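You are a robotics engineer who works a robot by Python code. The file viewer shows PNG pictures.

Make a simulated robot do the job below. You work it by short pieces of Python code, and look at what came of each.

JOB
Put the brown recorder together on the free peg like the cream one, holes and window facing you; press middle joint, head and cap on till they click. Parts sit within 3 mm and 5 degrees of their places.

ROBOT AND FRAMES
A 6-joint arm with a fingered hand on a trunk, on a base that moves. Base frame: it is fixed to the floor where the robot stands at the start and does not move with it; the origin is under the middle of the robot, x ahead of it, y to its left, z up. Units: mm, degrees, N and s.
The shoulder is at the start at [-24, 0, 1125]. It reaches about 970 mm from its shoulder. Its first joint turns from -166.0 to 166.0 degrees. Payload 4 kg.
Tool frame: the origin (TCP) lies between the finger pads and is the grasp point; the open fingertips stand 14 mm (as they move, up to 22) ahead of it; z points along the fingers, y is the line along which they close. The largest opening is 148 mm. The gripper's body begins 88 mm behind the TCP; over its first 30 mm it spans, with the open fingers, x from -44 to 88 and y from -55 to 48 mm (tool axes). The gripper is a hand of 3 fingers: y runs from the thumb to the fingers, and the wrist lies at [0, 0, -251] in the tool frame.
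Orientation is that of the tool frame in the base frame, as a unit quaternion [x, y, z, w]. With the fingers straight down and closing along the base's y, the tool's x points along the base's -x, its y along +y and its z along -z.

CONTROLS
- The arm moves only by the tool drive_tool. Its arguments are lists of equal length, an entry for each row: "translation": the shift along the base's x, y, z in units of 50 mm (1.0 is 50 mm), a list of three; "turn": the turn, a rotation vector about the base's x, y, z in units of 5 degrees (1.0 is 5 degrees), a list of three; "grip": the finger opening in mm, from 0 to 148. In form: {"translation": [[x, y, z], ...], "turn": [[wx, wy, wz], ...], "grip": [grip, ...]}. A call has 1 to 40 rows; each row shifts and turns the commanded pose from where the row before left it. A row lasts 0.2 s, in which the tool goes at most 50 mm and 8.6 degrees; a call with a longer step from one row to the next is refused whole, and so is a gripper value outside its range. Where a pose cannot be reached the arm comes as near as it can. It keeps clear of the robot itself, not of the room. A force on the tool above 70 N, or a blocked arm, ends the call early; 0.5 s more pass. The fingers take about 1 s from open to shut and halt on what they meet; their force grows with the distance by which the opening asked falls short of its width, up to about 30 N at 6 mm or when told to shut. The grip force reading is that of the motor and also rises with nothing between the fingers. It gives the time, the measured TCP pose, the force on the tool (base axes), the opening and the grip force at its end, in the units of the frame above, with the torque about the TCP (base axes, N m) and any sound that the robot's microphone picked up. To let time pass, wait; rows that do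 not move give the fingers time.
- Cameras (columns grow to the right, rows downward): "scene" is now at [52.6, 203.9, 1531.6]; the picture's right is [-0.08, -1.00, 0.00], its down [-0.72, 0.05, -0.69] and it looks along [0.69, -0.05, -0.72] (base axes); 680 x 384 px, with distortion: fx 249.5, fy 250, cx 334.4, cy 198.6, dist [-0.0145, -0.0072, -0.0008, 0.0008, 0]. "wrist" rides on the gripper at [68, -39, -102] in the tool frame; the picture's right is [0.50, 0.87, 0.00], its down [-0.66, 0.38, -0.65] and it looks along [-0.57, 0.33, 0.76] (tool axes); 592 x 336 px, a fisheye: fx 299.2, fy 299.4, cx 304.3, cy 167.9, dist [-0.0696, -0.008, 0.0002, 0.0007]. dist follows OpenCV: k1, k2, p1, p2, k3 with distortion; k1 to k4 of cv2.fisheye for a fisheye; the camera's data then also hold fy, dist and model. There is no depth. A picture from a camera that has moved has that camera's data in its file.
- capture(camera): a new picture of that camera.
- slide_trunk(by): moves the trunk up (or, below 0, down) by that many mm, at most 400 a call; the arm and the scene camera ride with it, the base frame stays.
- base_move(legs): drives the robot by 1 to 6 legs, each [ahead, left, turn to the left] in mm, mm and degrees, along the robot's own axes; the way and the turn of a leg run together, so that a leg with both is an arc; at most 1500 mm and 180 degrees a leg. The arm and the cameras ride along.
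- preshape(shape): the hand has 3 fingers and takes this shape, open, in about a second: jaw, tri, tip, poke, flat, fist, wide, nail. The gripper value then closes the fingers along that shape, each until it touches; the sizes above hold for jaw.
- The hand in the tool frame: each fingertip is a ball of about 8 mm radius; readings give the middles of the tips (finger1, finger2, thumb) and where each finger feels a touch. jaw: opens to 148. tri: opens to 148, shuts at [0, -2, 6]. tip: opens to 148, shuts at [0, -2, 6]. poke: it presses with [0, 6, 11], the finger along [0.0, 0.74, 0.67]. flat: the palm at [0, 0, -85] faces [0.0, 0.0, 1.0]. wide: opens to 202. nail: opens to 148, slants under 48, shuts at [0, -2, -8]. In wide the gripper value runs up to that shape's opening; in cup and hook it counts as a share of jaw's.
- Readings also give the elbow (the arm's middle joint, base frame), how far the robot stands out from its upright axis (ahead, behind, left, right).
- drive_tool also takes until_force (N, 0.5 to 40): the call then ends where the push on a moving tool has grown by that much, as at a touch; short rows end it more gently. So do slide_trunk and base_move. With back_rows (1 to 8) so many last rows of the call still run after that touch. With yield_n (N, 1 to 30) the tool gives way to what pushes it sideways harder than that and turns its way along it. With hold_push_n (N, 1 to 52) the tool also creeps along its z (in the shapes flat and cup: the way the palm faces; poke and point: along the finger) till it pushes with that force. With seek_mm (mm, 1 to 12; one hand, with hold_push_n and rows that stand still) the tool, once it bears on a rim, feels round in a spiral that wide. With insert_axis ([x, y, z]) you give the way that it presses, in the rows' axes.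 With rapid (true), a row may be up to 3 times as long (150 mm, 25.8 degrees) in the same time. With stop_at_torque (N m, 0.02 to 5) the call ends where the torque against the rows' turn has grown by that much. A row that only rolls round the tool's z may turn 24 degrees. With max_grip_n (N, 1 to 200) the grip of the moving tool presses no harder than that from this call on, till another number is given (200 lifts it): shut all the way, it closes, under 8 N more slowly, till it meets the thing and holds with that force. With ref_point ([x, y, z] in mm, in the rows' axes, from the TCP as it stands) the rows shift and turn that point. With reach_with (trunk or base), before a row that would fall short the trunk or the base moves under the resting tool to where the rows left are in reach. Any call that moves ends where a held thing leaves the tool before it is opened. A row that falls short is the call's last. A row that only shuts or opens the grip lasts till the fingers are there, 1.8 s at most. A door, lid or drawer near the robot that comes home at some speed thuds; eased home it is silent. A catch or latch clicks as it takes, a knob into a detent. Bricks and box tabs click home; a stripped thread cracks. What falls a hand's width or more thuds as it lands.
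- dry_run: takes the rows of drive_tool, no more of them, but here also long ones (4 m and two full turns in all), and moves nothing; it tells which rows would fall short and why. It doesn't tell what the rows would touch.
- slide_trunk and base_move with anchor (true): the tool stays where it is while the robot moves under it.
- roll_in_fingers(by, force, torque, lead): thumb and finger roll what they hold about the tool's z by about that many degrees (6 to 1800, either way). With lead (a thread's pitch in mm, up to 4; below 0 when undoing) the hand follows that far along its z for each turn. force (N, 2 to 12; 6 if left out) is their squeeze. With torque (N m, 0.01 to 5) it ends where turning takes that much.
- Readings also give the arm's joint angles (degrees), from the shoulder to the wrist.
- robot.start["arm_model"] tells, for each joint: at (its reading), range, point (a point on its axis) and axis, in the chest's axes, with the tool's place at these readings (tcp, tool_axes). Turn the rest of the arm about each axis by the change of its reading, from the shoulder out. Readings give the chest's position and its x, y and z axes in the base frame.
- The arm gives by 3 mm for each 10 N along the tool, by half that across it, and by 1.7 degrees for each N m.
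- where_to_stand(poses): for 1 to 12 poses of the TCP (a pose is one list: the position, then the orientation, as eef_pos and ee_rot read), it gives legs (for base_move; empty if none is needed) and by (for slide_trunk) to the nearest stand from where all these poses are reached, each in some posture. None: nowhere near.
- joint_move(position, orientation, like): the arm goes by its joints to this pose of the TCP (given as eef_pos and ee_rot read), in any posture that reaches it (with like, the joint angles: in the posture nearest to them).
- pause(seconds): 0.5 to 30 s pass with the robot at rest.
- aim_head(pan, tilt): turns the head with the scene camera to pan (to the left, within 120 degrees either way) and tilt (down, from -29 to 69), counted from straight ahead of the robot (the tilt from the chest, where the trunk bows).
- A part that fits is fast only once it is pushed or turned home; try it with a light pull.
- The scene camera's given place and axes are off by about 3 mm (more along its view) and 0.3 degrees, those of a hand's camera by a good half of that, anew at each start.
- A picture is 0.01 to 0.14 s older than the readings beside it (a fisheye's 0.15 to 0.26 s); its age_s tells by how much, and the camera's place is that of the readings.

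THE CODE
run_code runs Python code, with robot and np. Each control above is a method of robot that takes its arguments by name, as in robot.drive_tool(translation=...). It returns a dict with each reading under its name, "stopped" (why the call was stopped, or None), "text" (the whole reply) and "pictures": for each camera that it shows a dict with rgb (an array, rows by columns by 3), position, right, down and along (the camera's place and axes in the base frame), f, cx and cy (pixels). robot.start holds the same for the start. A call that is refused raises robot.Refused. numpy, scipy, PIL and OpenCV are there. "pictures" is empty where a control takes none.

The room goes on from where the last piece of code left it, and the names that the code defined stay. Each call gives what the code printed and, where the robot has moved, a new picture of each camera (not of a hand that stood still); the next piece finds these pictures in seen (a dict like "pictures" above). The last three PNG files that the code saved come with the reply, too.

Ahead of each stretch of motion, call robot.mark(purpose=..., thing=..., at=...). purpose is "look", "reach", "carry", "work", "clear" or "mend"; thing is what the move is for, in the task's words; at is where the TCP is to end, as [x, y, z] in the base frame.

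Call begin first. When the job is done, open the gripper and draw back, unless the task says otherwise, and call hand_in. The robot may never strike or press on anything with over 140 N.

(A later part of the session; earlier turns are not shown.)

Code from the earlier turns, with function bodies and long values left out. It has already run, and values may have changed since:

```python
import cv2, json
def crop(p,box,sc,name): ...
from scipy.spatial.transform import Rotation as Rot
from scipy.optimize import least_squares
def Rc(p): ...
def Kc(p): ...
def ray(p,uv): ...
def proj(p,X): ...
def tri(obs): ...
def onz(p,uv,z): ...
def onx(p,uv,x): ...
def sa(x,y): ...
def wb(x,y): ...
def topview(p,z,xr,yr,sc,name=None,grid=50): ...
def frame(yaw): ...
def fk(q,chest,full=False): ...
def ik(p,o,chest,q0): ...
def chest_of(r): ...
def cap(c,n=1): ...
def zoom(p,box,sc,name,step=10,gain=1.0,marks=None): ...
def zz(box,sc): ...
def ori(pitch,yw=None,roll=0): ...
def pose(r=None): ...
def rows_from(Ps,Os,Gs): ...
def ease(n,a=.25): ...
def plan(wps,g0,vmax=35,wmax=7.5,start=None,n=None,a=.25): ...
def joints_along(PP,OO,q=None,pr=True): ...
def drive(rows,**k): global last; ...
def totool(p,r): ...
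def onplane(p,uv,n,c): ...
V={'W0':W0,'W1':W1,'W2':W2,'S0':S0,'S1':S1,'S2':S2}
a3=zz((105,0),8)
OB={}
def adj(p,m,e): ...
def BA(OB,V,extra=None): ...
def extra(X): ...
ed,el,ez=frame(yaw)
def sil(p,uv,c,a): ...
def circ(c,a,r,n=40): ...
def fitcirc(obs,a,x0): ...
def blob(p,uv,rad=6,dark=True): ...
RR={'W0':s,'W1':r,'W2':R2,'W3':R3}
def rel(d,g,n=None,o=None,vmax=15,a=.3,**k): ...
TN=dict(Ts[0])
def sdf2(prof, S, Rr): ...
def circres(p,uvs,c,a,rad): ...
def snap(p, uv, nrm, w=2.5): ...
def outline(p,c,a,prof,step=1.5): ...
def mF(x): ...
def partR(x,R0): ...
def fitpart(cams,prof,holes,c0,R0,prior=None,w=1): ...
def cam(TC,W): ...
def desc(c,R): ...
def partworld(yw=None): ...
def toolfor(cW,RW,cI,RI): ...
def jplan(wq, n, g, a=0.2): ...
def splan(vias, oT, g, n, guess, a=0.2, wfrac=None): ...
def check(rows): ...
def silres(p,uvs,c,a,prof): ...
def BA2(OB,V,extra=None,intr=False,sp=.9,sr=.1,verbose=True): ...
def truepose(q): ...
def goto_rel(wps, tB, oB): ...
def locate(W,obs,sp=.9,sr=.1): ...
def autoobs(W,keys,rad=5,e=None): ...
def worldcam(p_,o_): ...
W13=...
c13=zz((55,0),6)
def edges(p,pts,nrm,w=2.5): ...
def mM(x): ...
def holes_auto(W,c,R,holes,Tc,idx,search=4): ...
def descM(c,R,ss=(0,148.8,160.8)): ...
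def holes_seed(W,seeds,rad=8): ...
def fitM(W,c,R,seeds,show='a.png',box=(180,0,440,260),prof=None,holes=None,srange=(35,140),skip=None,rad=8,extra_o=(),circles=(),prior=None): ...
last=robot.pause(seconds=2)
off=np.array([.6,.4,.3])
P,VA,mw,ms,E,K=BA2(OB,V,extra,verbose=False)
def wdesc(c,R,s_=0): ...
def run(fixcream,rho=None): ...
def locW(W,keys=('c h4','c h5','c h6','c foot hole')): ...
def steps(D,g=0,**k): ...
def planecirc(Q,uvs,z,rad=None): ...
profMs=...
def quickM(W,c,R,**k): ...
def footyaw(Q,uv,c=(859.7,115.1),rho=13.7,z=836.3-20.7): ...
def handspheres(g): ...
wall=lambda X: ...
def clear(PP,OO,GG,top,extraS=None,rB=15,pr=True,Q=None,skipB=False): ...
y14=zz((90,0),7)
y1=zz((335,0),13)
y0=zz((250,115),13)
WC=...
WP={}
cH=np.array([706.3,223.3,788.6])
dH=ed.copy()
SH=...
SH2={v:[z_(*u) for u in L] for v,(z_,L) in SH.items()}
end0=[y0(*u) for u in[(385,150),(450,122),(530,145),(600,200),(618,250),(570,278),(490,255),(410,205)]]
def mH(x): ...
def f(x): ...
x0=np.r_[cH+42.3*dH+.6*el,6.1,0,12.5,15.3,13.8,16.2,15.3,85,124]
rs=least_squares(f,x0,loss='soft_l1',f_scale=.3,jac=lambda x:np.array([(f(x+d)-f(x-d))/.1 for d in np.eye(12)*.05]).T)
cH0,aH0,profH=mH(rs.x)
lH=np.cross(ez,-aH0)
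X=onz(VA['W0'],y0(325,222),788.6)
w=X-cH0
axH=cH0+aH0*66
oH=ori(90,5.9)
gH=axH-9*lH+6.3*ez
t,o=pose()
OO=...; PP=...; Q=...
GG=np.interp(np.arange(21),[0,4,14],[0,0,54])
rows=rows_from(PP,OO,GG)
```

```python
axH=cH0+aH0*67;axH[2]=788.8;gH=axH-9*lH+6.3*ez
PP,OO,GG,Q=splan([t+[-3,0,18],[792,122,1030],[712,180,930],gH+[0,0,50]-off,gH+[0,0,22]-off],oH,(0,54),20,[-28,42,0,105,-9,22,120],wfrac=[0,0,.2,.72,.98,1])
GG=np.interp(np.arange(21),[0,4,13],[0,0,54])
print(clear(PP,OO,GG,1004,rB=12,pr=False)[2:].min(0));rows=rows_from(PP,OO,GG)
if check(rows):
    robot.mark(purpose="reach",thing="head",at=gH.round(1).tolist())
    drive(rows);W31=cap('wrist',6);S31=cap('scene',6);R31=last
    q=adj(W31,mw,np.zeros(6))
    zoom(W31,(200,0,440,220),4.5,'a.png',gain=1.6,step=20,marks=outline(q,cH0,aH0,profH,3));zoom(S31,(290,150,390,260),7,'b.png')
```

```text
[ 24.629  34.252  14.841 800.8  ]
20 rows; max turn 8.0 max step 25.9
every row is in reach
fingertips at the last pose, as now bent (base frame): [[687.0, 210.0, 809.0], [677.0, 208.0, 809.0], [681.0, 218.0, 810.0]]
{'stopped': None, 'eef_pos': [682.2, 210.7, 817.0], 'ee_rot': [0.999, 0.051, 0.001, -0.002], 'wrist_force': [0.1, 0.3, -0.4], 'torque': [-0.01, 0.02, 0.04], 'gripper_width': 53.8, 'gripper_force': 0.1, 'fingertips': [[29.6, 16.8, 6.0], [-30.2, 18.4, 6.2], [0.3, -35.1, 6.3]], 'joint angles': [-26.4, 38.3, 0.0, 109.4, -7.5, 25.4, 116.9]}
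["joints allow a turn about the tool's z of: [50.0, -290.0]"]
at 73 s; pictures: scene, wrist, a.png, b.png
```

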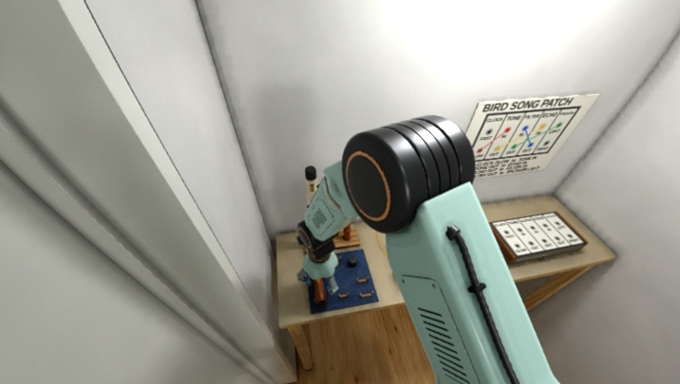

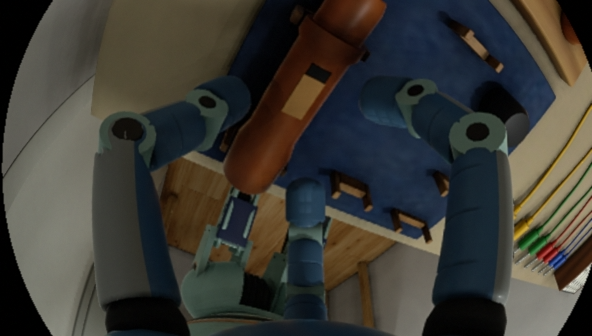

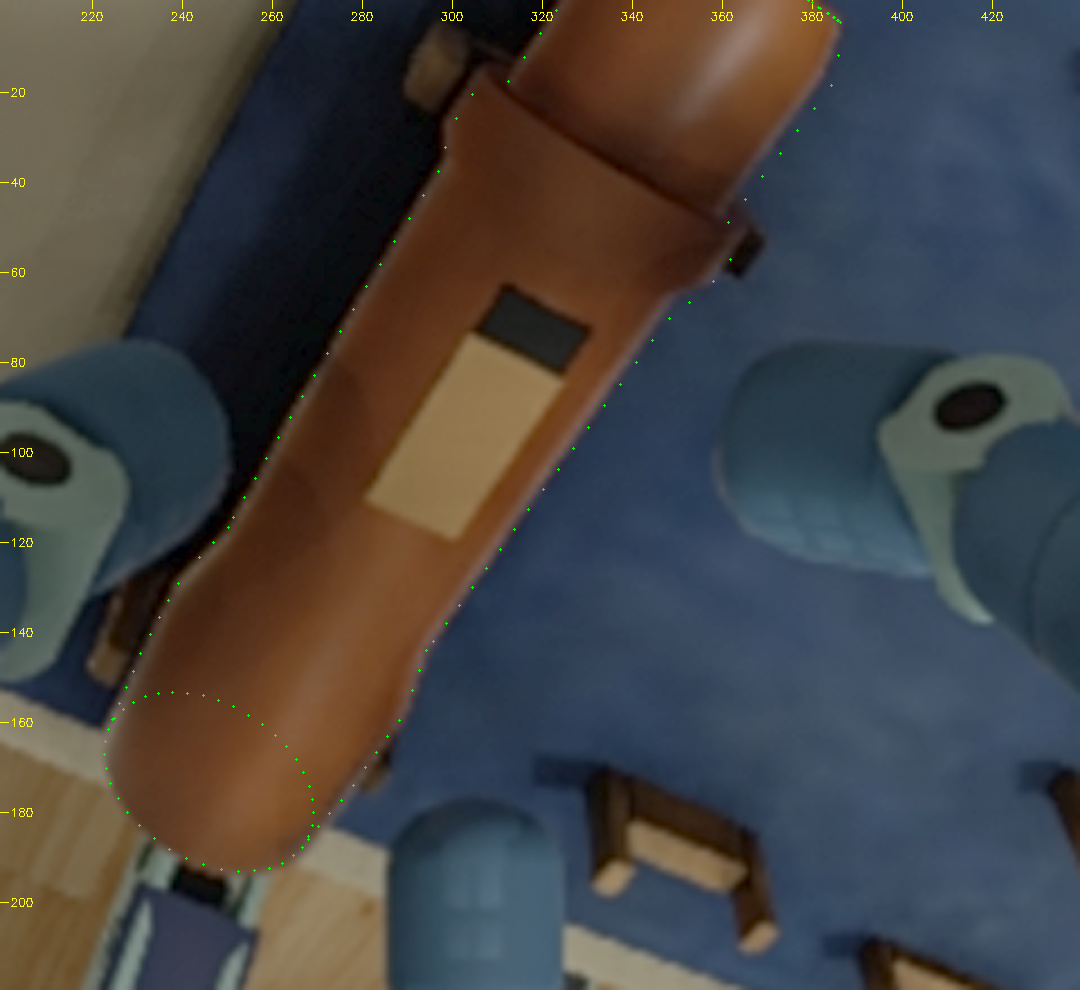

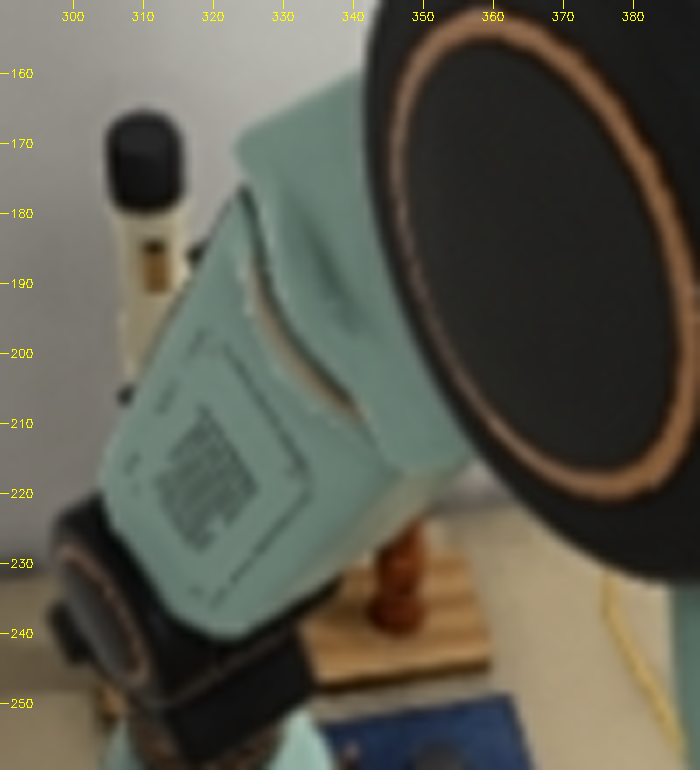

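```python
y31=zz((200,0),4.5)
V['W31']=W31;RR['W31']=R31
for k,u in {'blk far L':(505,284),'blk far R':(593,329),'tan near L':(365,499),'tan near R':(457,541),'tan far L':(470,333),'tan far R':(565,378)}.items(): OB[k]=list(WC[k])+[('W31',y31(*u))]
OB['window'].append(('W31',y31(533,330)))
zoom(W31,(380,40,592,260),5,'b.png',gain=1.5,marks=proj(adj(W31,mw,np.zeros(6)),[P[k] for k in('pin FL','pin FR','pin NL','pin NR','mat BR','stand FR top','cap top','mat FR')]))
zoom(W31,(70,80,130,140),10,'c.png',gain=1.5,marks=proj(adj(W31,mw,np.zeros(6)),[P[k] for k in('mat FL',)]))
```

```text
at 73 s; pictures: b.png, c.png
```

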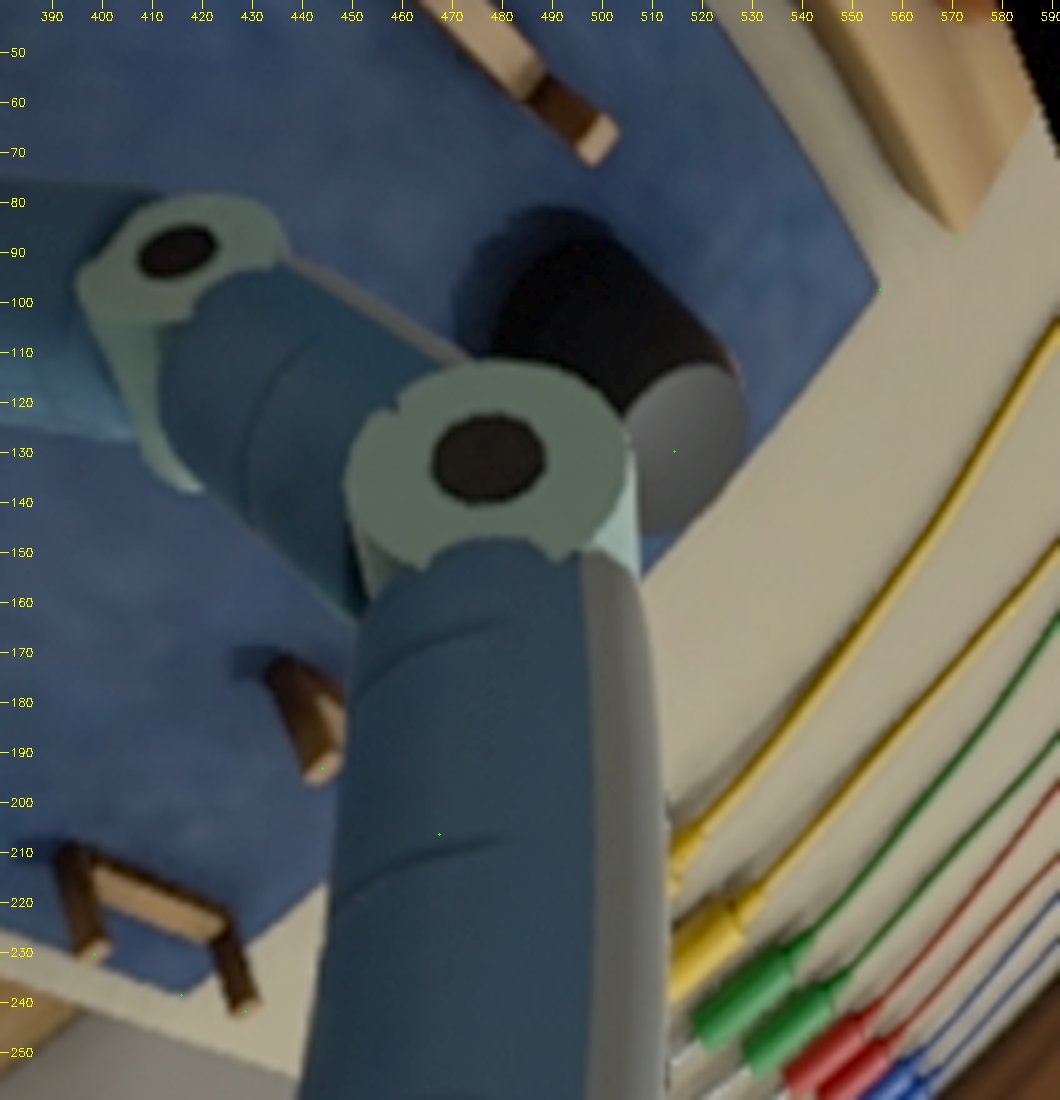

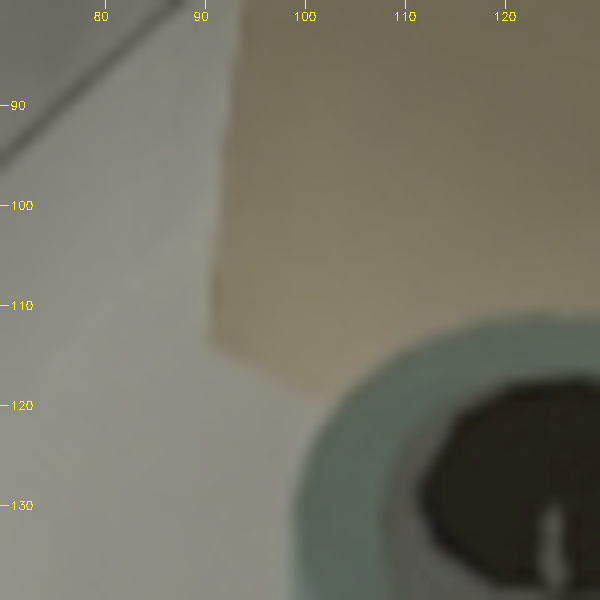

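```python
y32=zz((380,40),5)
for k,u in {'pin FL':(321,768),'pin NL':(93,950),'pin NR':(243,1007),'mat BR':(880,287),'stand FR top':(957,236),'mat FR':(181,994)}.items(): OB[k].append(('W31',y32(*u)))
P,VA,mw,ms,E,K=BA2(OB,V,extra,verbose=False);TC=adj(TN,mw,np.zeros(6));print(E['W31'],TC['position'])
SH2['W31']=[y31(*u) for u in[(555,15),(520,62),(478,72),(447,118),(443,168),(395,245),(335,345),(280,445),(228,540),(182,585),(140,650),(110,730),(108,780),(140,835),(200,868),(250,872),(305,845),(355,785),(400,715),(428,650),(480,575),(545,480),(610,380),(672,295),(715,275),(745,225),(730,195),(775,130),(825,70),(840,30)]]
def f(x):
    c,a,pr=mH(x);return np.concatenate([silres(VA[v],u,c,a,pr)*(1 if v in('W13','W14','W2','W31') else .5) for v,u in SH2.items()]+[circres(VA['W0'],end0,c+a*x[11],a,x[9])*.5,[x[4]]])
rs=least_squares(f,x0,loss='soft_l1',f_scale=.3,jac=lambda x:np.array([(f(x+d)-f(x-d))/.1 for d in np.eye(12)*.05]).T);print(rs.x,np.abs(rs.fun).mean())
cH0,aH0,profH=mH(rs.x);lH=np.cross(ez,-aH0);lH/=np.linalg.norm(lH);uH=np.cross(-aH0,lH)
WK=['blk far L','blk far R','tan far L','tan far R','tan near L','tan near R','window']
for k in WK: w=P[k]-cH0;print(k,'s %.1f lat %.1f up %.1f'%(w@aH0,w@lH,w@uH),[np.abs(proj(VA[v],P[k])-u).max().round(1) for v,u in OB[k]])
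tB,oB=truepose(VA['W31']);c_=oB.inv().apply(cH0-tB);a_=oB.inv().apply(aH0)
for xx in(24,0,-24): print('axis in tool',c_+a_*(xx-c_[0])/a_[0],'s',(xx-c_[0])/a_[0])
zoom(W31,(200,0,440,220),4.5,'a.png',gain=1.6,step=20,marks=outline(VA['W31'],cH0,aH0,profH,3))
```

```text
cost 94.2 mw [-0.031  2.078  2.537  0.147  0.007  0.137] sd [0.48  0.576 0.552 0.084 0.077 0.102] 
ms [ 0.063  3.335 -0.411 -0.127 -0.207  0.258] K [0. 0. 0. 0. 0.]
[-0.017 -0.326  0.213 -0.004  0.019  0.009] [  65.184  -37.414 -101.443]
[748.456 228.102 789.874   5.909  -0.695  12.658  15.335  13.683  15.999  15.105  88.399 122.314] 0.3493406959828916
blk far L s 39.1 lat 4.2 up 13.1 [np.float64(0.2), np.float64(0.4), np.float64(0.1)]
blk far R s 39.0 lat -5.3 up 12.7 [np.float64(0.2), np.float64(0.5), np.float64(0.1)]
tan far L s 44.9 lat 4.5 up 13.7 [np.float64(0.1), np.float64(0.3), np.float64(0.0)]
tan far R s 44.7 lat -5.7 up 13.2 [np.float64(0.3), np.float64(0.3), np.float64(0.1)]
tan near L s 65.9 lat 4.6 up 14.0 [np.float64(0.1), np.float64(0.2), np.float64(0.5), np.float64(0.1)]
tan near R s 65.8 lat -5.9 up 13.7 [np.float64(0.2), np.float64(0.4), np.float64(0.3), np.float64(0.0)]
window s 42.0 lat -0.6 up 12.9 [np.float64(0.3), np.float64(0.2), np.float64(0.3), np.float64(0.2), np.float64(0.3), np.float64(0.2)]
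axis in tool [24.    -8.61  28.676] s 43.562560057298995
axis in tool [ 0.    -8.611 28.923] s 67.56383313280857
axis in tool [-24.     -8.612  29.171] s 91.56510620831813
at 73 s; pictures: a.png
```

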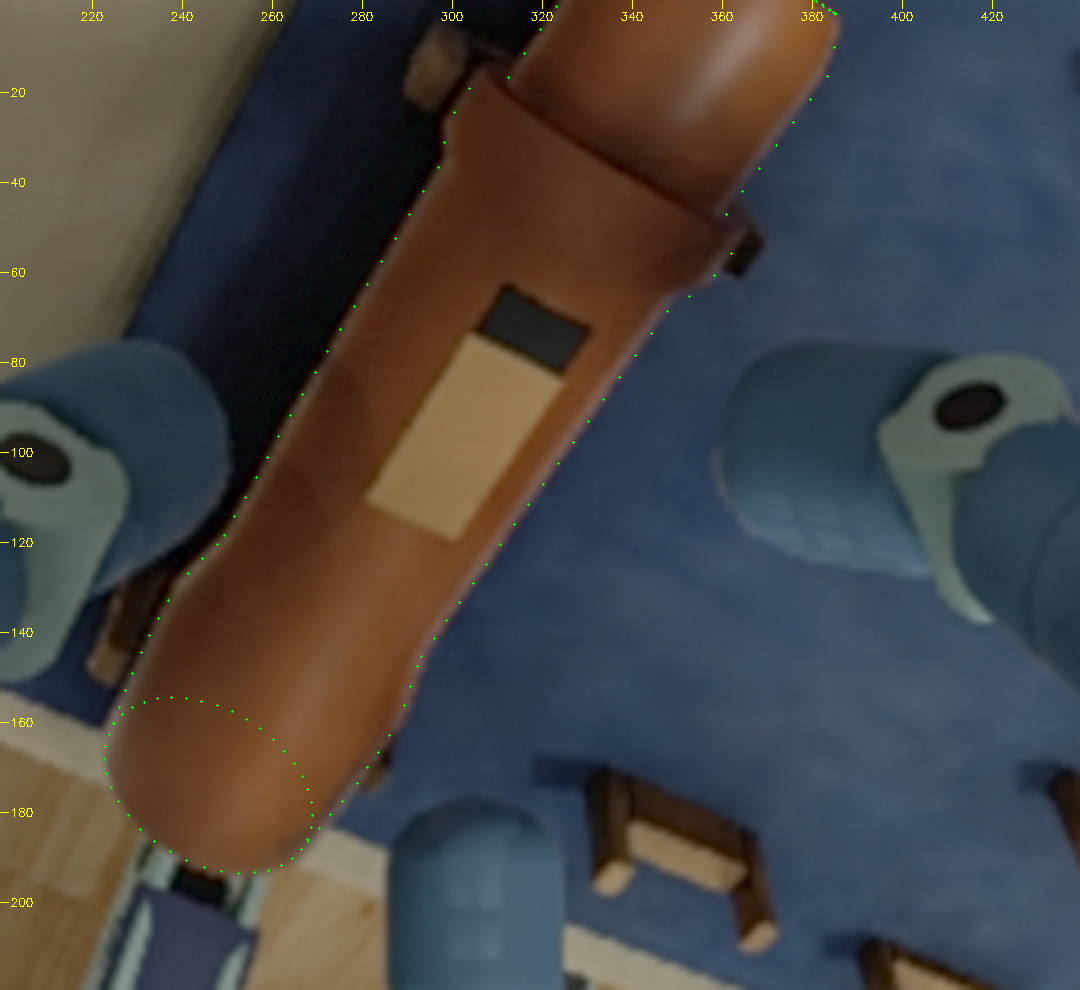

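```python
def f(x):
    c,a,pr=mH(x);return np.concatenate([silres(VA[v],u,c,a,pr)*(1 if v in('W13','W14','W2','W31') else .5) for v,u in SH2.items()]+[circres(VA['W0'],end0,c+a*x[11],a,x[9])*.5,[x[4]*30]])
rs=least_squares(f,rs.x,loss='soft_l1',f_scale=.3,jac=lambda x:np.array([(f(x+d)-f(x-d))/.1 for d in np.eye(12)*.05]).T);print(rs.x,np.abs(rs.fun).mean())
cH0,aH0,profH=mH(rs.x);lH=np.cross(ez,-aH0);lH/=np.linalg.norm(lH);uH=np.cross(-aH0,lH)
RH0=Rot.from_matrix(np.c_[uH,np.cross(-aH0,uH),-aH0])
wl=np.array([RH0.inv().apply(P[k]-cH0) for k in WK]);ro=np.arctan2(wl[:6,1].mean(),wl[:6,0].mean());RH0=RH0*Rot.from_euler('z',ro);print('roll',np.degrees(ro))
winH=np.array([RH0.inv().apply(P[k]-cH0) for k in WK]);print(winH.round(1))
rel([0,0,-23.2],54,n=5,until_force=5)
W32=cap('wrist',6);R32=last
zoom(W32,(200,0,440,240),4.2,'a.png',gain=1.6,step=20)
```

```text
[748.512 228.213 788.964   5.976  -0.001  12.683  15.362  13.704  15.918  14.921  88.461 122.377] 0.3618642298913547
roll 2.7243667452389304
[[ 13.3  -4.8 -39.3]
 [ 13.3   4.7 -39.2]
 [ 13.9  -5.2 -45.2]
 [ 13.8   5.1 -44.9]
 [ 13.9  -5.2 -66.1]
 [ 14.1   5.3 -66. ]
 [ 13.3  -0.  -42.3]]
{'stopped': None, 'eef_pos': [682.1, 211.5, 791.8], 'ee_rot': [0.999, 0.051, 0.001, -0.002], 'wrist_force': [-0.7, -0.7, 0.0], 'torque': [0.02, 0.01, 0.01], 'gripper_width': 53.8, 'gripper_force': 0.1, 'fingertips': [[29.6, 16.8, 6.0], [-30.2, 18.4, 6.2], [0.3, -35.1, 6.3]], 'joint angles': [-26.1, 41.5, 0.0, 108.8, -8.1, 22.9, 117.3]}
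["joints allow a turn about the tool's z of: [50.0, -290.0]"]
at 74 s; pictures: scene, wrist, a.png
```

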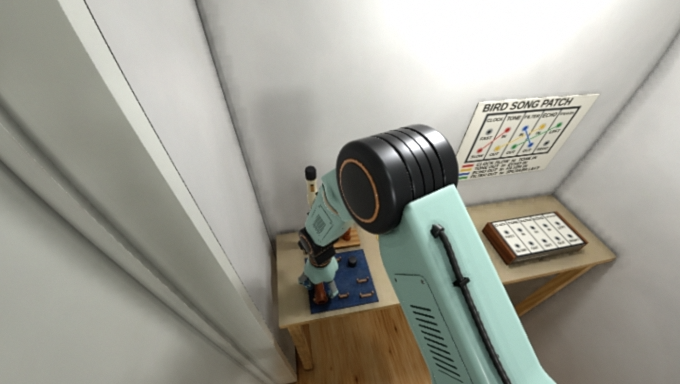

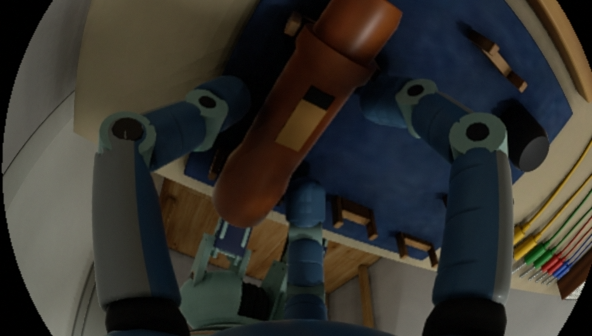

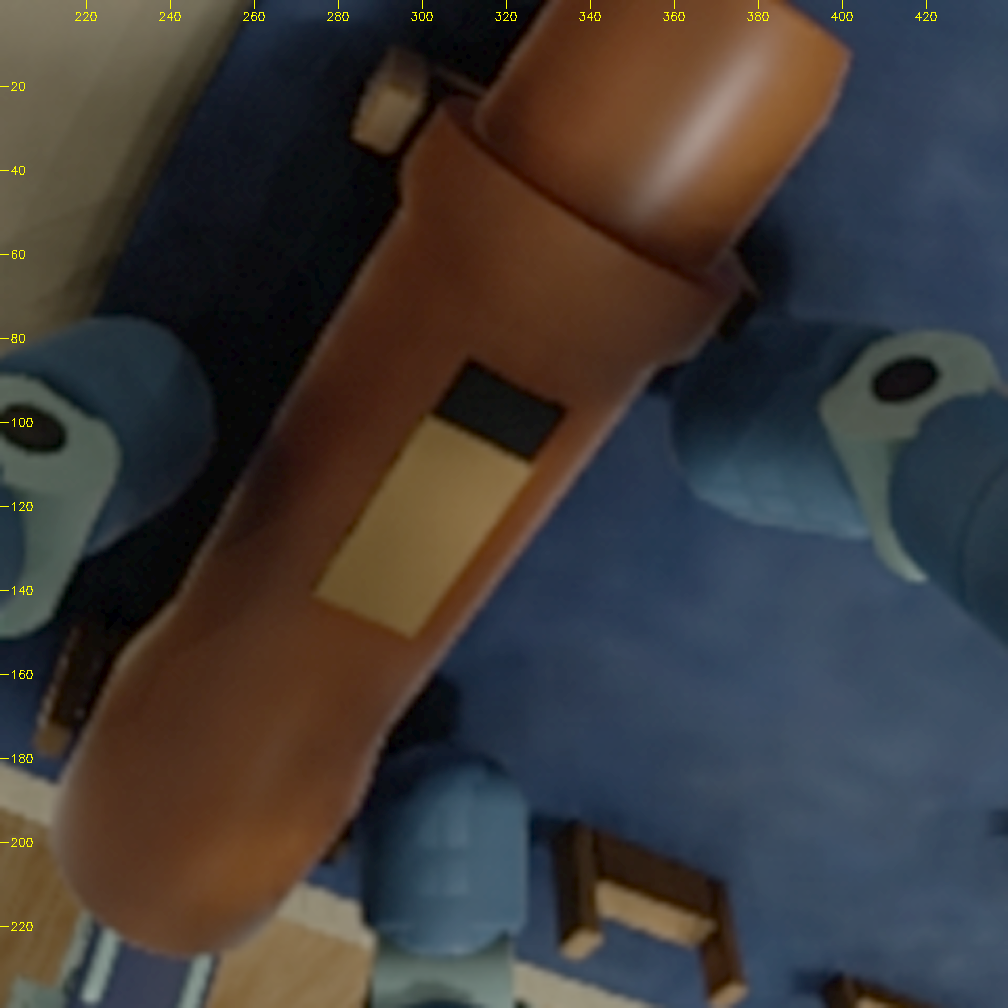

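```python
y33=zz((200,0),4.2)
cs32=[y33(*u) for u in[(468,358),(568,409),(428,413),(534,466),(313,594),(415,639)]]
Q32=locate(W32,list(zip(WK[:6],cs32)));tB,oB=truepose(Q32);print(tB)
cI,RI=oB.inv().apply(cH0-tB),oB.inv()*RH0;descM(cI,RI,(0,122.4))
o32=[y33(*u) for u in[(535,20),(485,92),(443,100),(402,165),(400,210),(350,285),(290,385),(230,495),(175,598),(120,655),(80,735),(55,810),(60,860),(100,920),(170,953),(230,948),(280,905),(330,840),(365,785),(385,730),(440,660),(510,570),(590,460),(655,370),(700,345),(748,285),(735,245),(790,170),(835,105),(850,55)]]
print(silres(TC,o32,cI,-RI.as_matrix()[:,2],profH).round(1))
```

```text
e [ 0.216 -0.314 -1.616 -0.033 -0.005  0.005] res [0.3 0.2 0.5 0.4 0.1 0.4]
[681.809 211.335 793.075]
axis at x=0 [ 0.  -9.8  4.1] s 68.1 | axis dir y -0.1 z 0.3 deg | roll 2.6 [[68.1, -9.9, 4.4], [-54.3, -9.8, 3.9]]
[-0.2 -0.1  0.1  0.  -0.5 -0.   0.1 -0.1 -0.1  0.4  0.2  0.1 -0.4 -0.3 -0.2  0.   0.3 -0.1  0.3 -0.2  0.   0.3  0.2 -0.3  0.2  1.1  0.1  0.  -0.2  0.9]
at 74 s; pictures: none, as the robot has not moved
```

```python
steps([[0,0,0],[0,.5,2.6],[0,.5,2.6]],g=54)
def corners(W,seeds,win=3):
    g=W['rgb'].astype(np.float32);g=(g[...,0]*.3+g[...,1]*.7).astype(np.float32)
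    u=np.array(seeds,np.float32).reshape(-1,1,2).copy();cv2.cornerSubPix(g,u,(win,win),(-1,-1),(3,30,.01));return u.reshape(-1,2)
def track(Wa,Wb,pts,win=15):
    ga=cv2.cvtColor(Wa['rgb'],cv2.COLOR_RGB2GRAY).astype(float);gb=cv2.cvtColor(Wb['rgb'],cv2.COLOR_RGB2GRAY).astype(float)
    m=np.array(pts).mean(0).astype(int);sl=(slice(max(0,m[1]-25),m[1]+25),slice(m[0]-20,m[0]+20));k=180/np.percentile(ga[sl],90);k2=180/np.percentile(gb[sl],90)
    u,st,_=cv2.calcOpticalFlowPyrLK(np.clip(ga*k,0,255).astype(np.uint8),np.clip(gb*k2,0,255).astype(np.uint8),np.array(pts,np.float32).reshape(-1,1,2),None,winSize=(win,win),maxLevel=2);return u.reshape(-1,2)
W33=cap('wrist',6);R33=last;cs33=track(W32,W33,cs32);print(cs33-np.array(cs32))
Q33=locate(W33,list(zip(WK[:6],cs33)));tB,oB=truepose(Q33)
cI,RI=oB.inv().apply(cH0-tB),oB.inv()*RH0;descM(cI,RI,(0,122.4))
```

```text
{'stopped': None, 'eef_pos': [682.0, 212.1, 794.3], 'ee_rot': [0.999, 0.051, 0.002, -0.002], 'wrist_force': [-0.8, 0.4, 0.1], 'torque': [-0.02, 0.0, -0.02], 'gripper_width': 53.8, 'gripper_force': 0.0, 'fingertips': [[29.6, 16.8, 6.0], [-30.2, 18.4, 6.2], [0.3, -35.1, 6.3]], 'joint angles': [-26.2, 41.2, 0.0, 108.7, -8.1, 23.2, 117.4]}
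["joints allow a turn about the tool's z of: [50.0, -290.0]"]
[[ 1.202 -0.343]
 [ 0.614 -0.583]
 [ 1.338 -0.867]
 [ 1.027 -0.88 ]
 [ 1.729 -1.164]
 [ 1.115 -1.407]]
e [-0.359 -0.394 -0.339 -0.012  0.007 -0.006] res [0.2 0.1 0.7 0.3 0.3 0.3]
axis at x=0 [ 0.  -9.2  5.7] s 67.8 | axis dir y -0.0 z 0.3 deg | roll 2.5 [[67.8, -9.2, 6.1], [-54.6, -9.1, 5.5]]
at 75 s; pictures: scene, wrist
```

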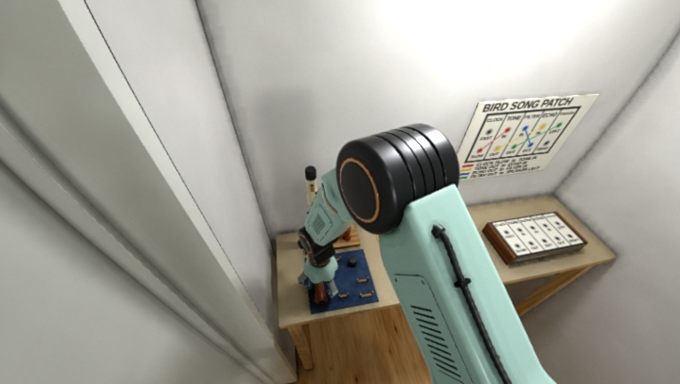

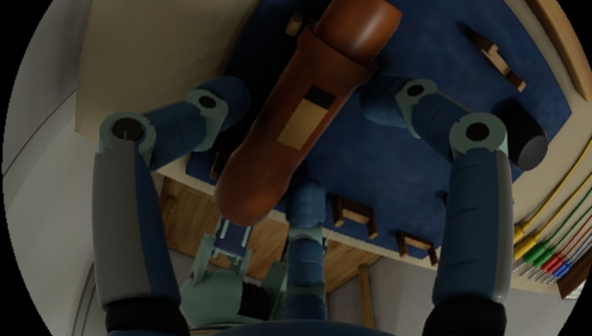

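```python
steps([[0,0,0]]+[[0,0,.5]]*9,g=0,max_grip_n=5)
W34=cap('wrist',6);R34=last
def fitH(W,c,R,cs,o=None,show='a.png',box=(190,0,440,250),skip=None,prior=None,srange=(8,120),extra_o=()):
    T=cam(TC,W);cs=np.array(cs)
    def solve(c,R,o):
        def f(x):
            Rr=partR(x,R);M=Rr.as_matrix();X=x[:3]+Rr.apply(winH[:6])
            res=[((proj(T,X)-cs)*.42*1.2).ravel()]
            if len(o): res.append(silres(T,o,x[:3],-M[:,2],profH))
            if prior: res.append(prior(x[:3],M))
            return np.concatenate(res)
        rs=least_squares(f,np.r_[c,.01,.01,.01],loss='soft_l1',f_scale=.3,jac=lambda x:np.array([(f(x+d)-f(x-d))/.1 for d in np.eye(6)*.05]).T)
        return rs.x[:3],partR(rs.x,R),rs
    du=(cs-proj(T,c+R.apply(winH[:6]))).mean(0)
    for it in range(3):
        a=-R.as_matrix()[:,2];oo=list(extra_o)
        for s_ in [8,12,16,20,40,45,50,55,60,65,70,75,80,85,100,105,110,115]:
            rr=np.interp(s_,profH[:,0],profH[:,1]);cc=c+a*s_;w=T['position']-cc;u=w-(w@a)*a;D=np.linalg.norm(u);u/=D;v=np.cross(a,u);k=rr/D
            for sg in(1,-1):
                X=cc+rr*(k*u+sg*np.sqrt(1-k*k)*v);uv=proj(T,X);tg=proj(T,X+a)-uv
                if 5<uv[0]<586 and 5<uv[1]<330 and not(skip and skip(s_,sg)): oo.append(snap(W,uv+(du if it==0 else 0),(-tg[1],tg[0]),5 if it==0 else 2.5))
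        c,R,rs=solve(c,R,oo)
    print('res',np.abs(rs.fun).mean().round(2),'max',np.abs(rs.fun).max().round(2),'sd',(np.sqrt(np.diag(np.linalg.inv(rs.jac.T@rs.jac)))*.25).round(2))
    if show: zoom(W,box,4,show,gain=1.5,step=20,marks=np.vstack([outline(TC,c,-R.as_matrix()[:,2],profH,3),proj(TC,c+R.apply(winH[:6]))]))
    return c,R
cs34=track(W33,W34,cs33);print((cs34-cs33).round(1))
cI,RI=fitH(W34,cI,RI,cs34,skip=lambda s_,sg:48<s_<88);descM(cI,RI,(0,122.4))
```

```text
{'stopped': None, 'eef_pos': [681.9, 212.2, 794.3], 'ee_rot': [0.999, 0.051, 0.001, -0.002], 'wrist_force': [-1.2, -0.4, -0.4], 'torque': [0.03, -0.03, 0.01], 'gripper_width': 31.1, 'gripper_force': 4.7, 'fingertips': [[12.9, 10.3, 4.8], [-11.4, 10.2, 3.9], [0.6, -29.3, 6.0]], 'joint angles': [-26.3, 41.2, 0.0, 108.7, -8.1, 23.3, 117.5]}
['mean force: [0.28, -0.92, 0.26]', 'touch: [[13.0, 4.1, 6.5], [-11.8, 4.1, 5.8], [0.5, -23.0, 6.3]]', "joints allow a turn about the tool's z of: [50.0, -290.0]"]
[[-2.6 -1.4]
 [38.5 13. ]
 [-2.6 -1.1]
 [-2.8 -0.9]
 [-2.6 -1.2]
 [-2.4 -1.1]]
res 1.03 max 20.76 sd [0.36 0.27 0.86 0.47 0.56 0.18]
axis at x=0 [ 0.  -9.9  6.3] s 67.0 | axis dir y 0.4 z 1.6 deg | roll 1.9 [[66.9, -9.5, 8.1], [-55.4, -10.2, 4.8]]
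at 77 s; pictures: scene, wrist, a.png
```

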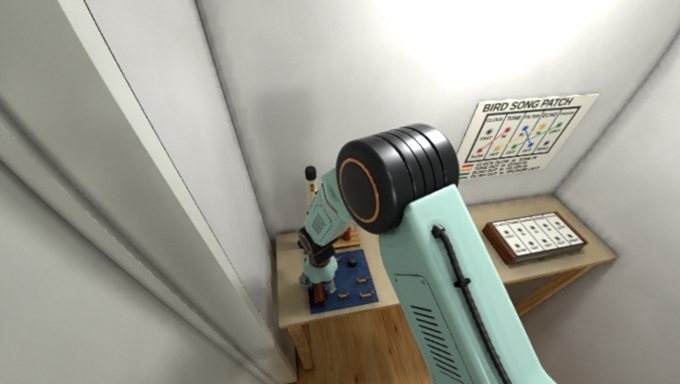

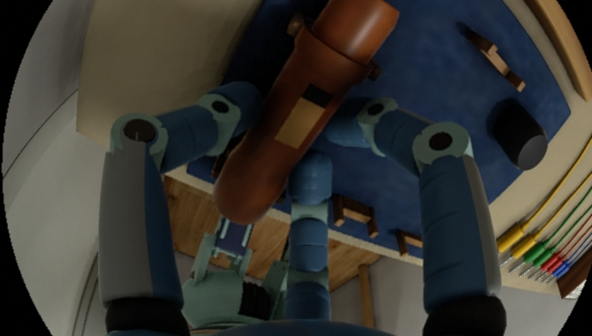

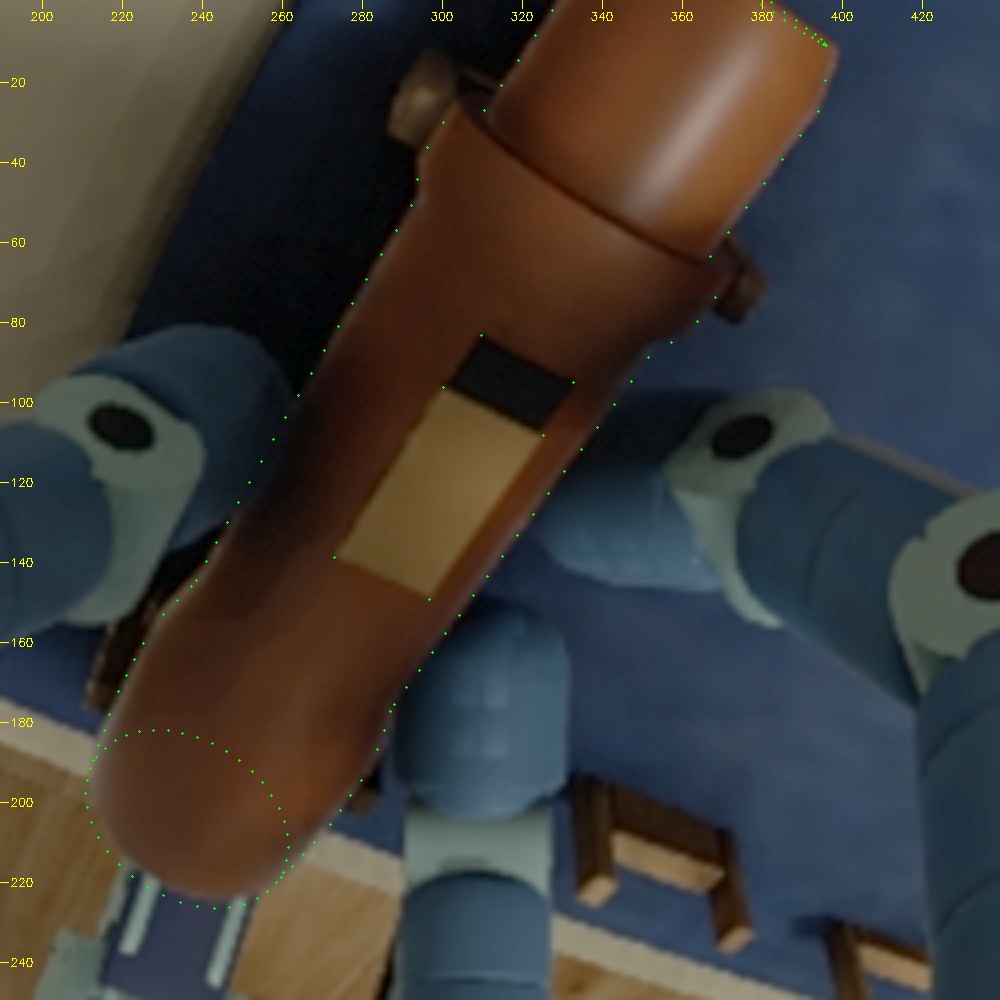

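```python
cs34[1]=cs33[1]+[-2.7,-1.1]
end34=[zz((190,0),4)(*u) for u in[(95,790),(110,840),(155,882),(215,895),(265,880)]]
cI,RI=fitH(W34,cI,RI,cs34,skip=lambda s_,sg:48<s_<88,extra_o=end34,show=None);descM(cI,RI,(0,122.4))
tenTop=np.array([860.0,114.6,1003.0])
pT,oT=toolfor(tenTop+[0,0,14+122.4],partworld(8.0),cI,RI);print(pT)
t,o=pose()
PP,OO,GG,Q=splan([t+[0,-1,24],[705,196,905],[765,150,1040],[820,114,1078],pT-off],oT,0,24,[-14,35,0,130,10,-80,88],wfrac=[0,0.01,.27,.68,.92,1])
aI=-RI.as_matrix()[:,2];HS=np.array([np.r_[cI+aI*s_,16] for s_ in(10,35,60,85,108)])
clear(PP,OO,GG*0+35,1004,HS,rB=12,Q=Q);rows=rows_from(PP,OO,GG);check(rows)
```

```text
res 0.22 max 1.35 sd [0.32 0.25 0.76 0.47 0.34 0.14]
axis at x=0 [ 0.  -9.8  6.6] s 67.3 | axis dir y 0.0 z 0.4 deg | roll 1.7 [[67.3, -9.8, 7.0], [-55.1, -9.8, 6.2]]
[ 854.529  104.122 1072.05 ]
0 [682. 212. 794.] g35 [138.  64. 119. 778. 162.  78. 139. 771.] [-26.  41. 109.  -8.  23. 118.]
1 [682. 212. 798.] g35 [138.  65. 119. 782. 162.  78. 139. 775.] [-26.  41. 109.  -8.  23. 118.]
2 [682. 212. 805.] g35 [139.  65. 119. 789. 162.  78. 138. 783.] [-26.  40. 110.  -8.  23. 117.]
3 [682. 211. 817.] g35 [142.  67. 119. 800. 162.  78. 138. 793.] [-26.  38. 111.  -8.  22. 117.]
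4 [683. 210. 832.] g35 [145.  68. 118. 814. 161.  77. 136. 807.] [-26.  35. 114.  -8.  20. 117.]
5 [687. 207. 850.] g35 [150.  71. 115. 831. 158.  73. 132. 823.] [-25.  31. 117.  -7.  15. 115.]
6 [692. 204. 869.] g35 [157.  75. 111. 847. 153.  68. 126. 838.] [-24.  28. 122.  -6.   9. 113.]
7 [699. 200. 887.] g35 [164.  80. 107. 862. 148.  63. 119. 853.] [-23.  25. 126.  -5.   2. 111.]
8 [705. 196. 904.] g35 [169.  86. 103. 878. 144.  59. 112. 868.] [-23.  22. 129.  -4.  -4. 109.]
9 [711. 192. 922.] g35 [166.  89. 100. 893. 140.  56. 106. 883.] [-22.  20. 132.  -4. -10. 108.]
10 [717. 187. 940.] g35 [163.  88.  96. 908. 137.  53.  99. 899.] [-21.  17. 134.  -3. -15. 106.]
11 [723. 182. 959.] g35 [159.  87.  93. 924. 134.  51.  92. 915.] [-20.  15. 137.  -2. -20. 105.]
12 [730. 177. 977.] g35 [155.  86.  86. 939. 130.  50.  85. 930.] [-20.  14. 138.  -2. -25. 103.]
13 [738. 171. 994.] g35 [151.  84.  81. 954. 127.  50.  82. 946.] [-19.  13. 140.  -1. -30. 102.]
14 [ 746.  165. 1010.] g35 [146.  83.  80. 968. 123.  50.  83. 960.] [-18.  12. 141.  -0. -35. 100.]
15 [ 754.  158. 1025.] g35 [141.  77.  78. 981. 118.  51.  84. 974.] [-18.  12. 142.   1. -41.  99.]
16 [ 764.  151. 1038.] g35 [134.  71.  76. 992. 114.  52.  82. 985.] [-17.  12. 142.   1. -46.  97.]
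17 [ 775.  143. 1051.] g35 [ 126.   66.   69. 1000.  108.   55.   74.  996.] [-16.  14. 142.   2. -52.  95.]
18 [ 788.  133. 1064.] g35 [ 116.   62.   59. 1008.  100.   60.   61. 1008.] [-15.  15. 142.   3. -59.  93.]
19 [ 803.  123. 1073.] g35 [ 104.   56.   52. 1015.   92.   66.   44. 1017.] [-14.  18. 141.   4. -65.  92.]
20 [ 818.  115. 1078.] g35 [  91.   52.   44. 1016.   81.   70.   30. 1021.] [-14.  21. 139.   5. -71.  90.]
21 [ 832.  110. 1077.] g35 [  80.   50.   36. 1014.   71.   73.   20. 1021.] [-13.  24. 137.   5. -75.  89.]
22 [ 843.  106. 1075.] g35 [  70.   50.   31. 1011.   62.   75.   15. 1018.] [-13.  27. 135.   6. -78.  88.]
23 [ 850.  105. 1073.] g35 [  63.   48.   28. 1008.   56.   78.   12. 1016.] [-13.  29. 133.   6. -79.  87.]
24 [ 854.  104. 1072.] g35 [  60.   48.   26. 1007.   54.   79.   11. 1015.] [-12.  29. 132.   6. -80.  87.]
24 rows; max turn 6.1 max step 20.7
every row is in reach
fingertips at the last pose, as now bent (base frame): [[860.0, 94.0, 1086.0], [859.0, 94.0, 1061.0], [857.0, 133.0, 1073.0]]
at 77 s; pictures: scene, wrist
```

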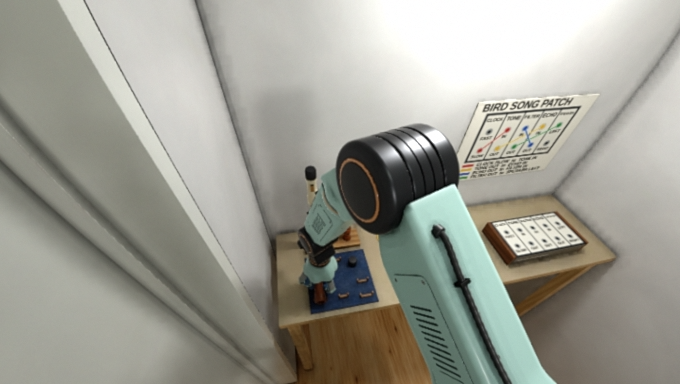

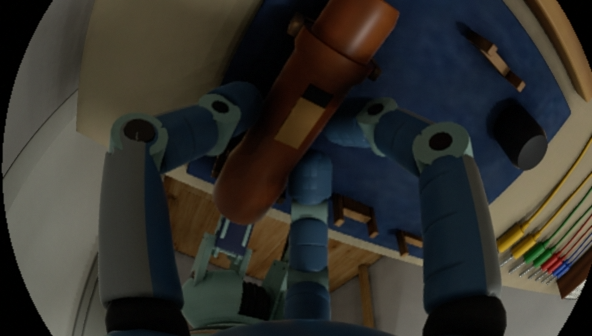

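```python
robot.mark(purpose="carry",thing="head",at=[854.5,104,1047])
drive(rows)
W35=cap('wrist',8);S35=cap('scene',6);R35=last
q=adj(W35,mw,np.zeros(6))
zoom(W35,(150,170,300,336),6,'a.png',gain=1.6,marks=np.vstack([outline(TC,cI,-RI.as_matrix()[:,2],profH,3),outline(q,tenTop-[0,0,17.6],-ez,profMs,3)]))
zoom(W35,(0,0,592,336),2,'b.png',gain=1.3,step=50,marks=np.vstack([proj(q,[P[k] for k in P if k.startswith(('c ','stand','cream'))]),proj(TC,cI+RI.apply(winH[:6]))]))
zoom(S35,(290,130,390,260),7,'c.png')
```

```text
{'stopped': None, 'eef_pos': [853.7, 103.0, 1072.0], 'ee_rot': [0.704, 0.039, 0.708, -0.038], 'wrist_force': [0.2, -0.3, 0.2], 'torque': [-0.01, -0.02, -0.01], 'gripper_width': 30.8, 'gripper_force': 5.3, 'fingertips': [[12.0, 8.4, 5.0], [-12.1, 8.6, 3.1], [0.6, -29.3, 6.0]], 'joint angles': [-12.5, 29.4, 0.0, 132.4, 6.1, -79.8, 87.1]}
['touch: [[12.2, 2.5, 6.3], [-12.4, 2.7, 5.9], [0.4, -22.5, 6.8]]', "joints allow a turn about the tool's z of: [80.0, -260.0]"]
at 83 s; pictures: scene, wrist, a.png, b.png, c.png
```

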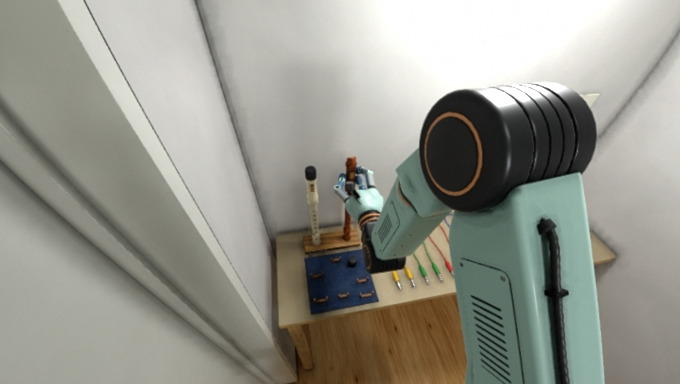

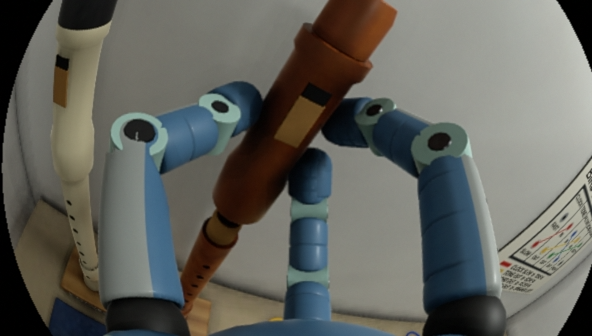

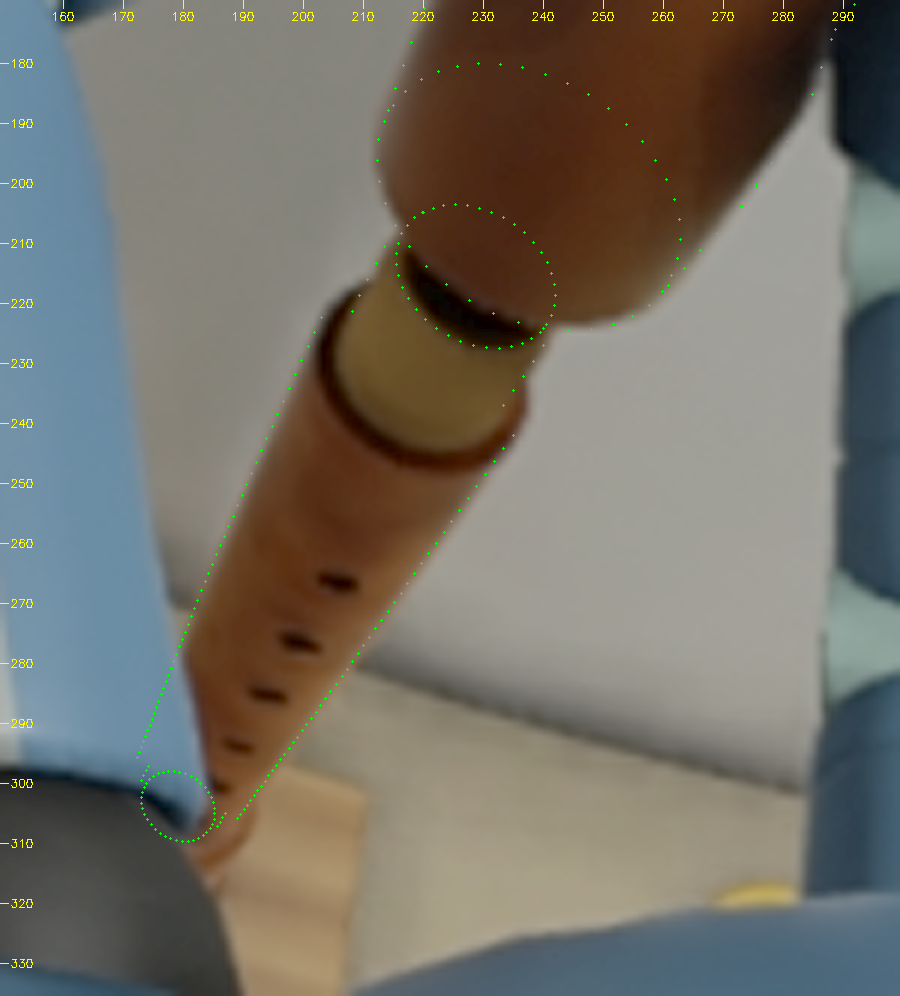

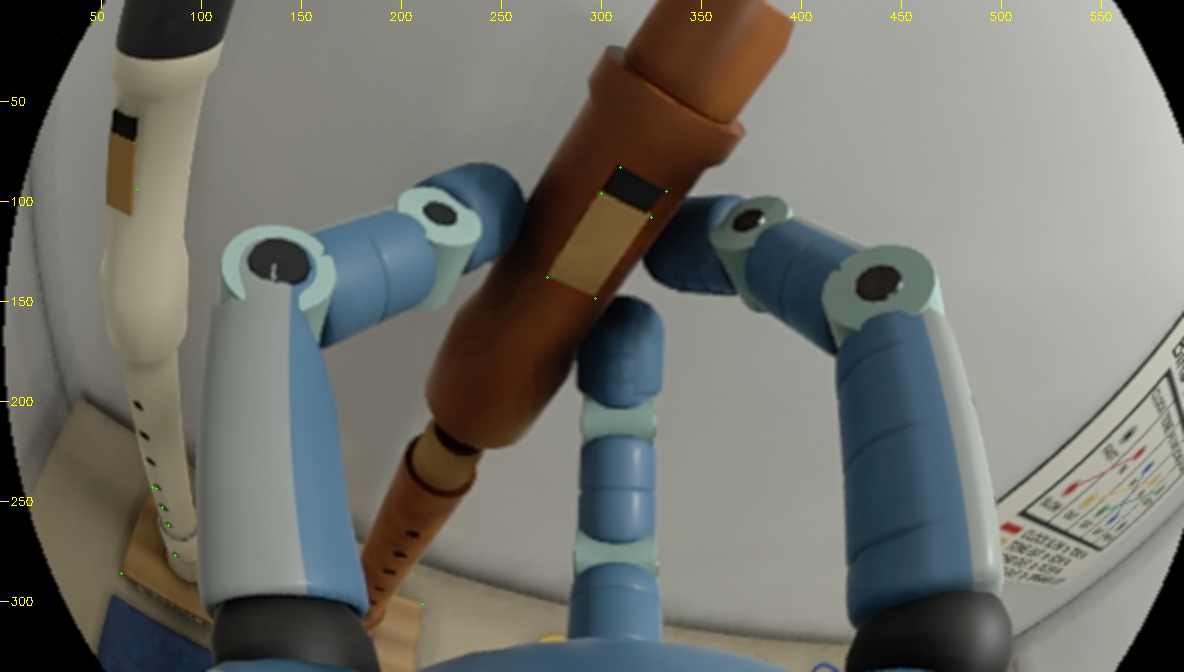

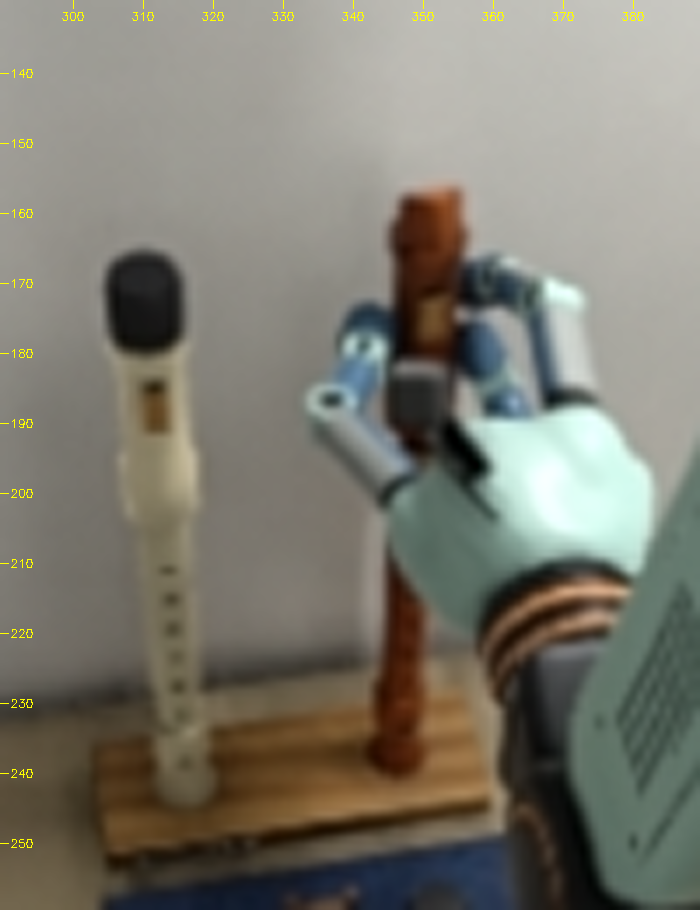

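```python
x35=zz((150,170),6)
zoom(W35,(190,190,270,260),13,'c.png',gain=1.8,step=5)
cs35=track(W34,W35,cs34,11);print((cs35-cs34).round(1))
zoom(W35,(260,70,345,160),10,'b.png',gain=1.8,step=5,marks=cs35)
```

```text
[[-1.3  0.4]
 [-3.1  0.2]
 [-0.5 -2. ]
 [-0.5 -1.8]
 [-0.5 -1.1]
 [-0.5 -1.8]]
at 83 s; pictures: c.png, b.png
```

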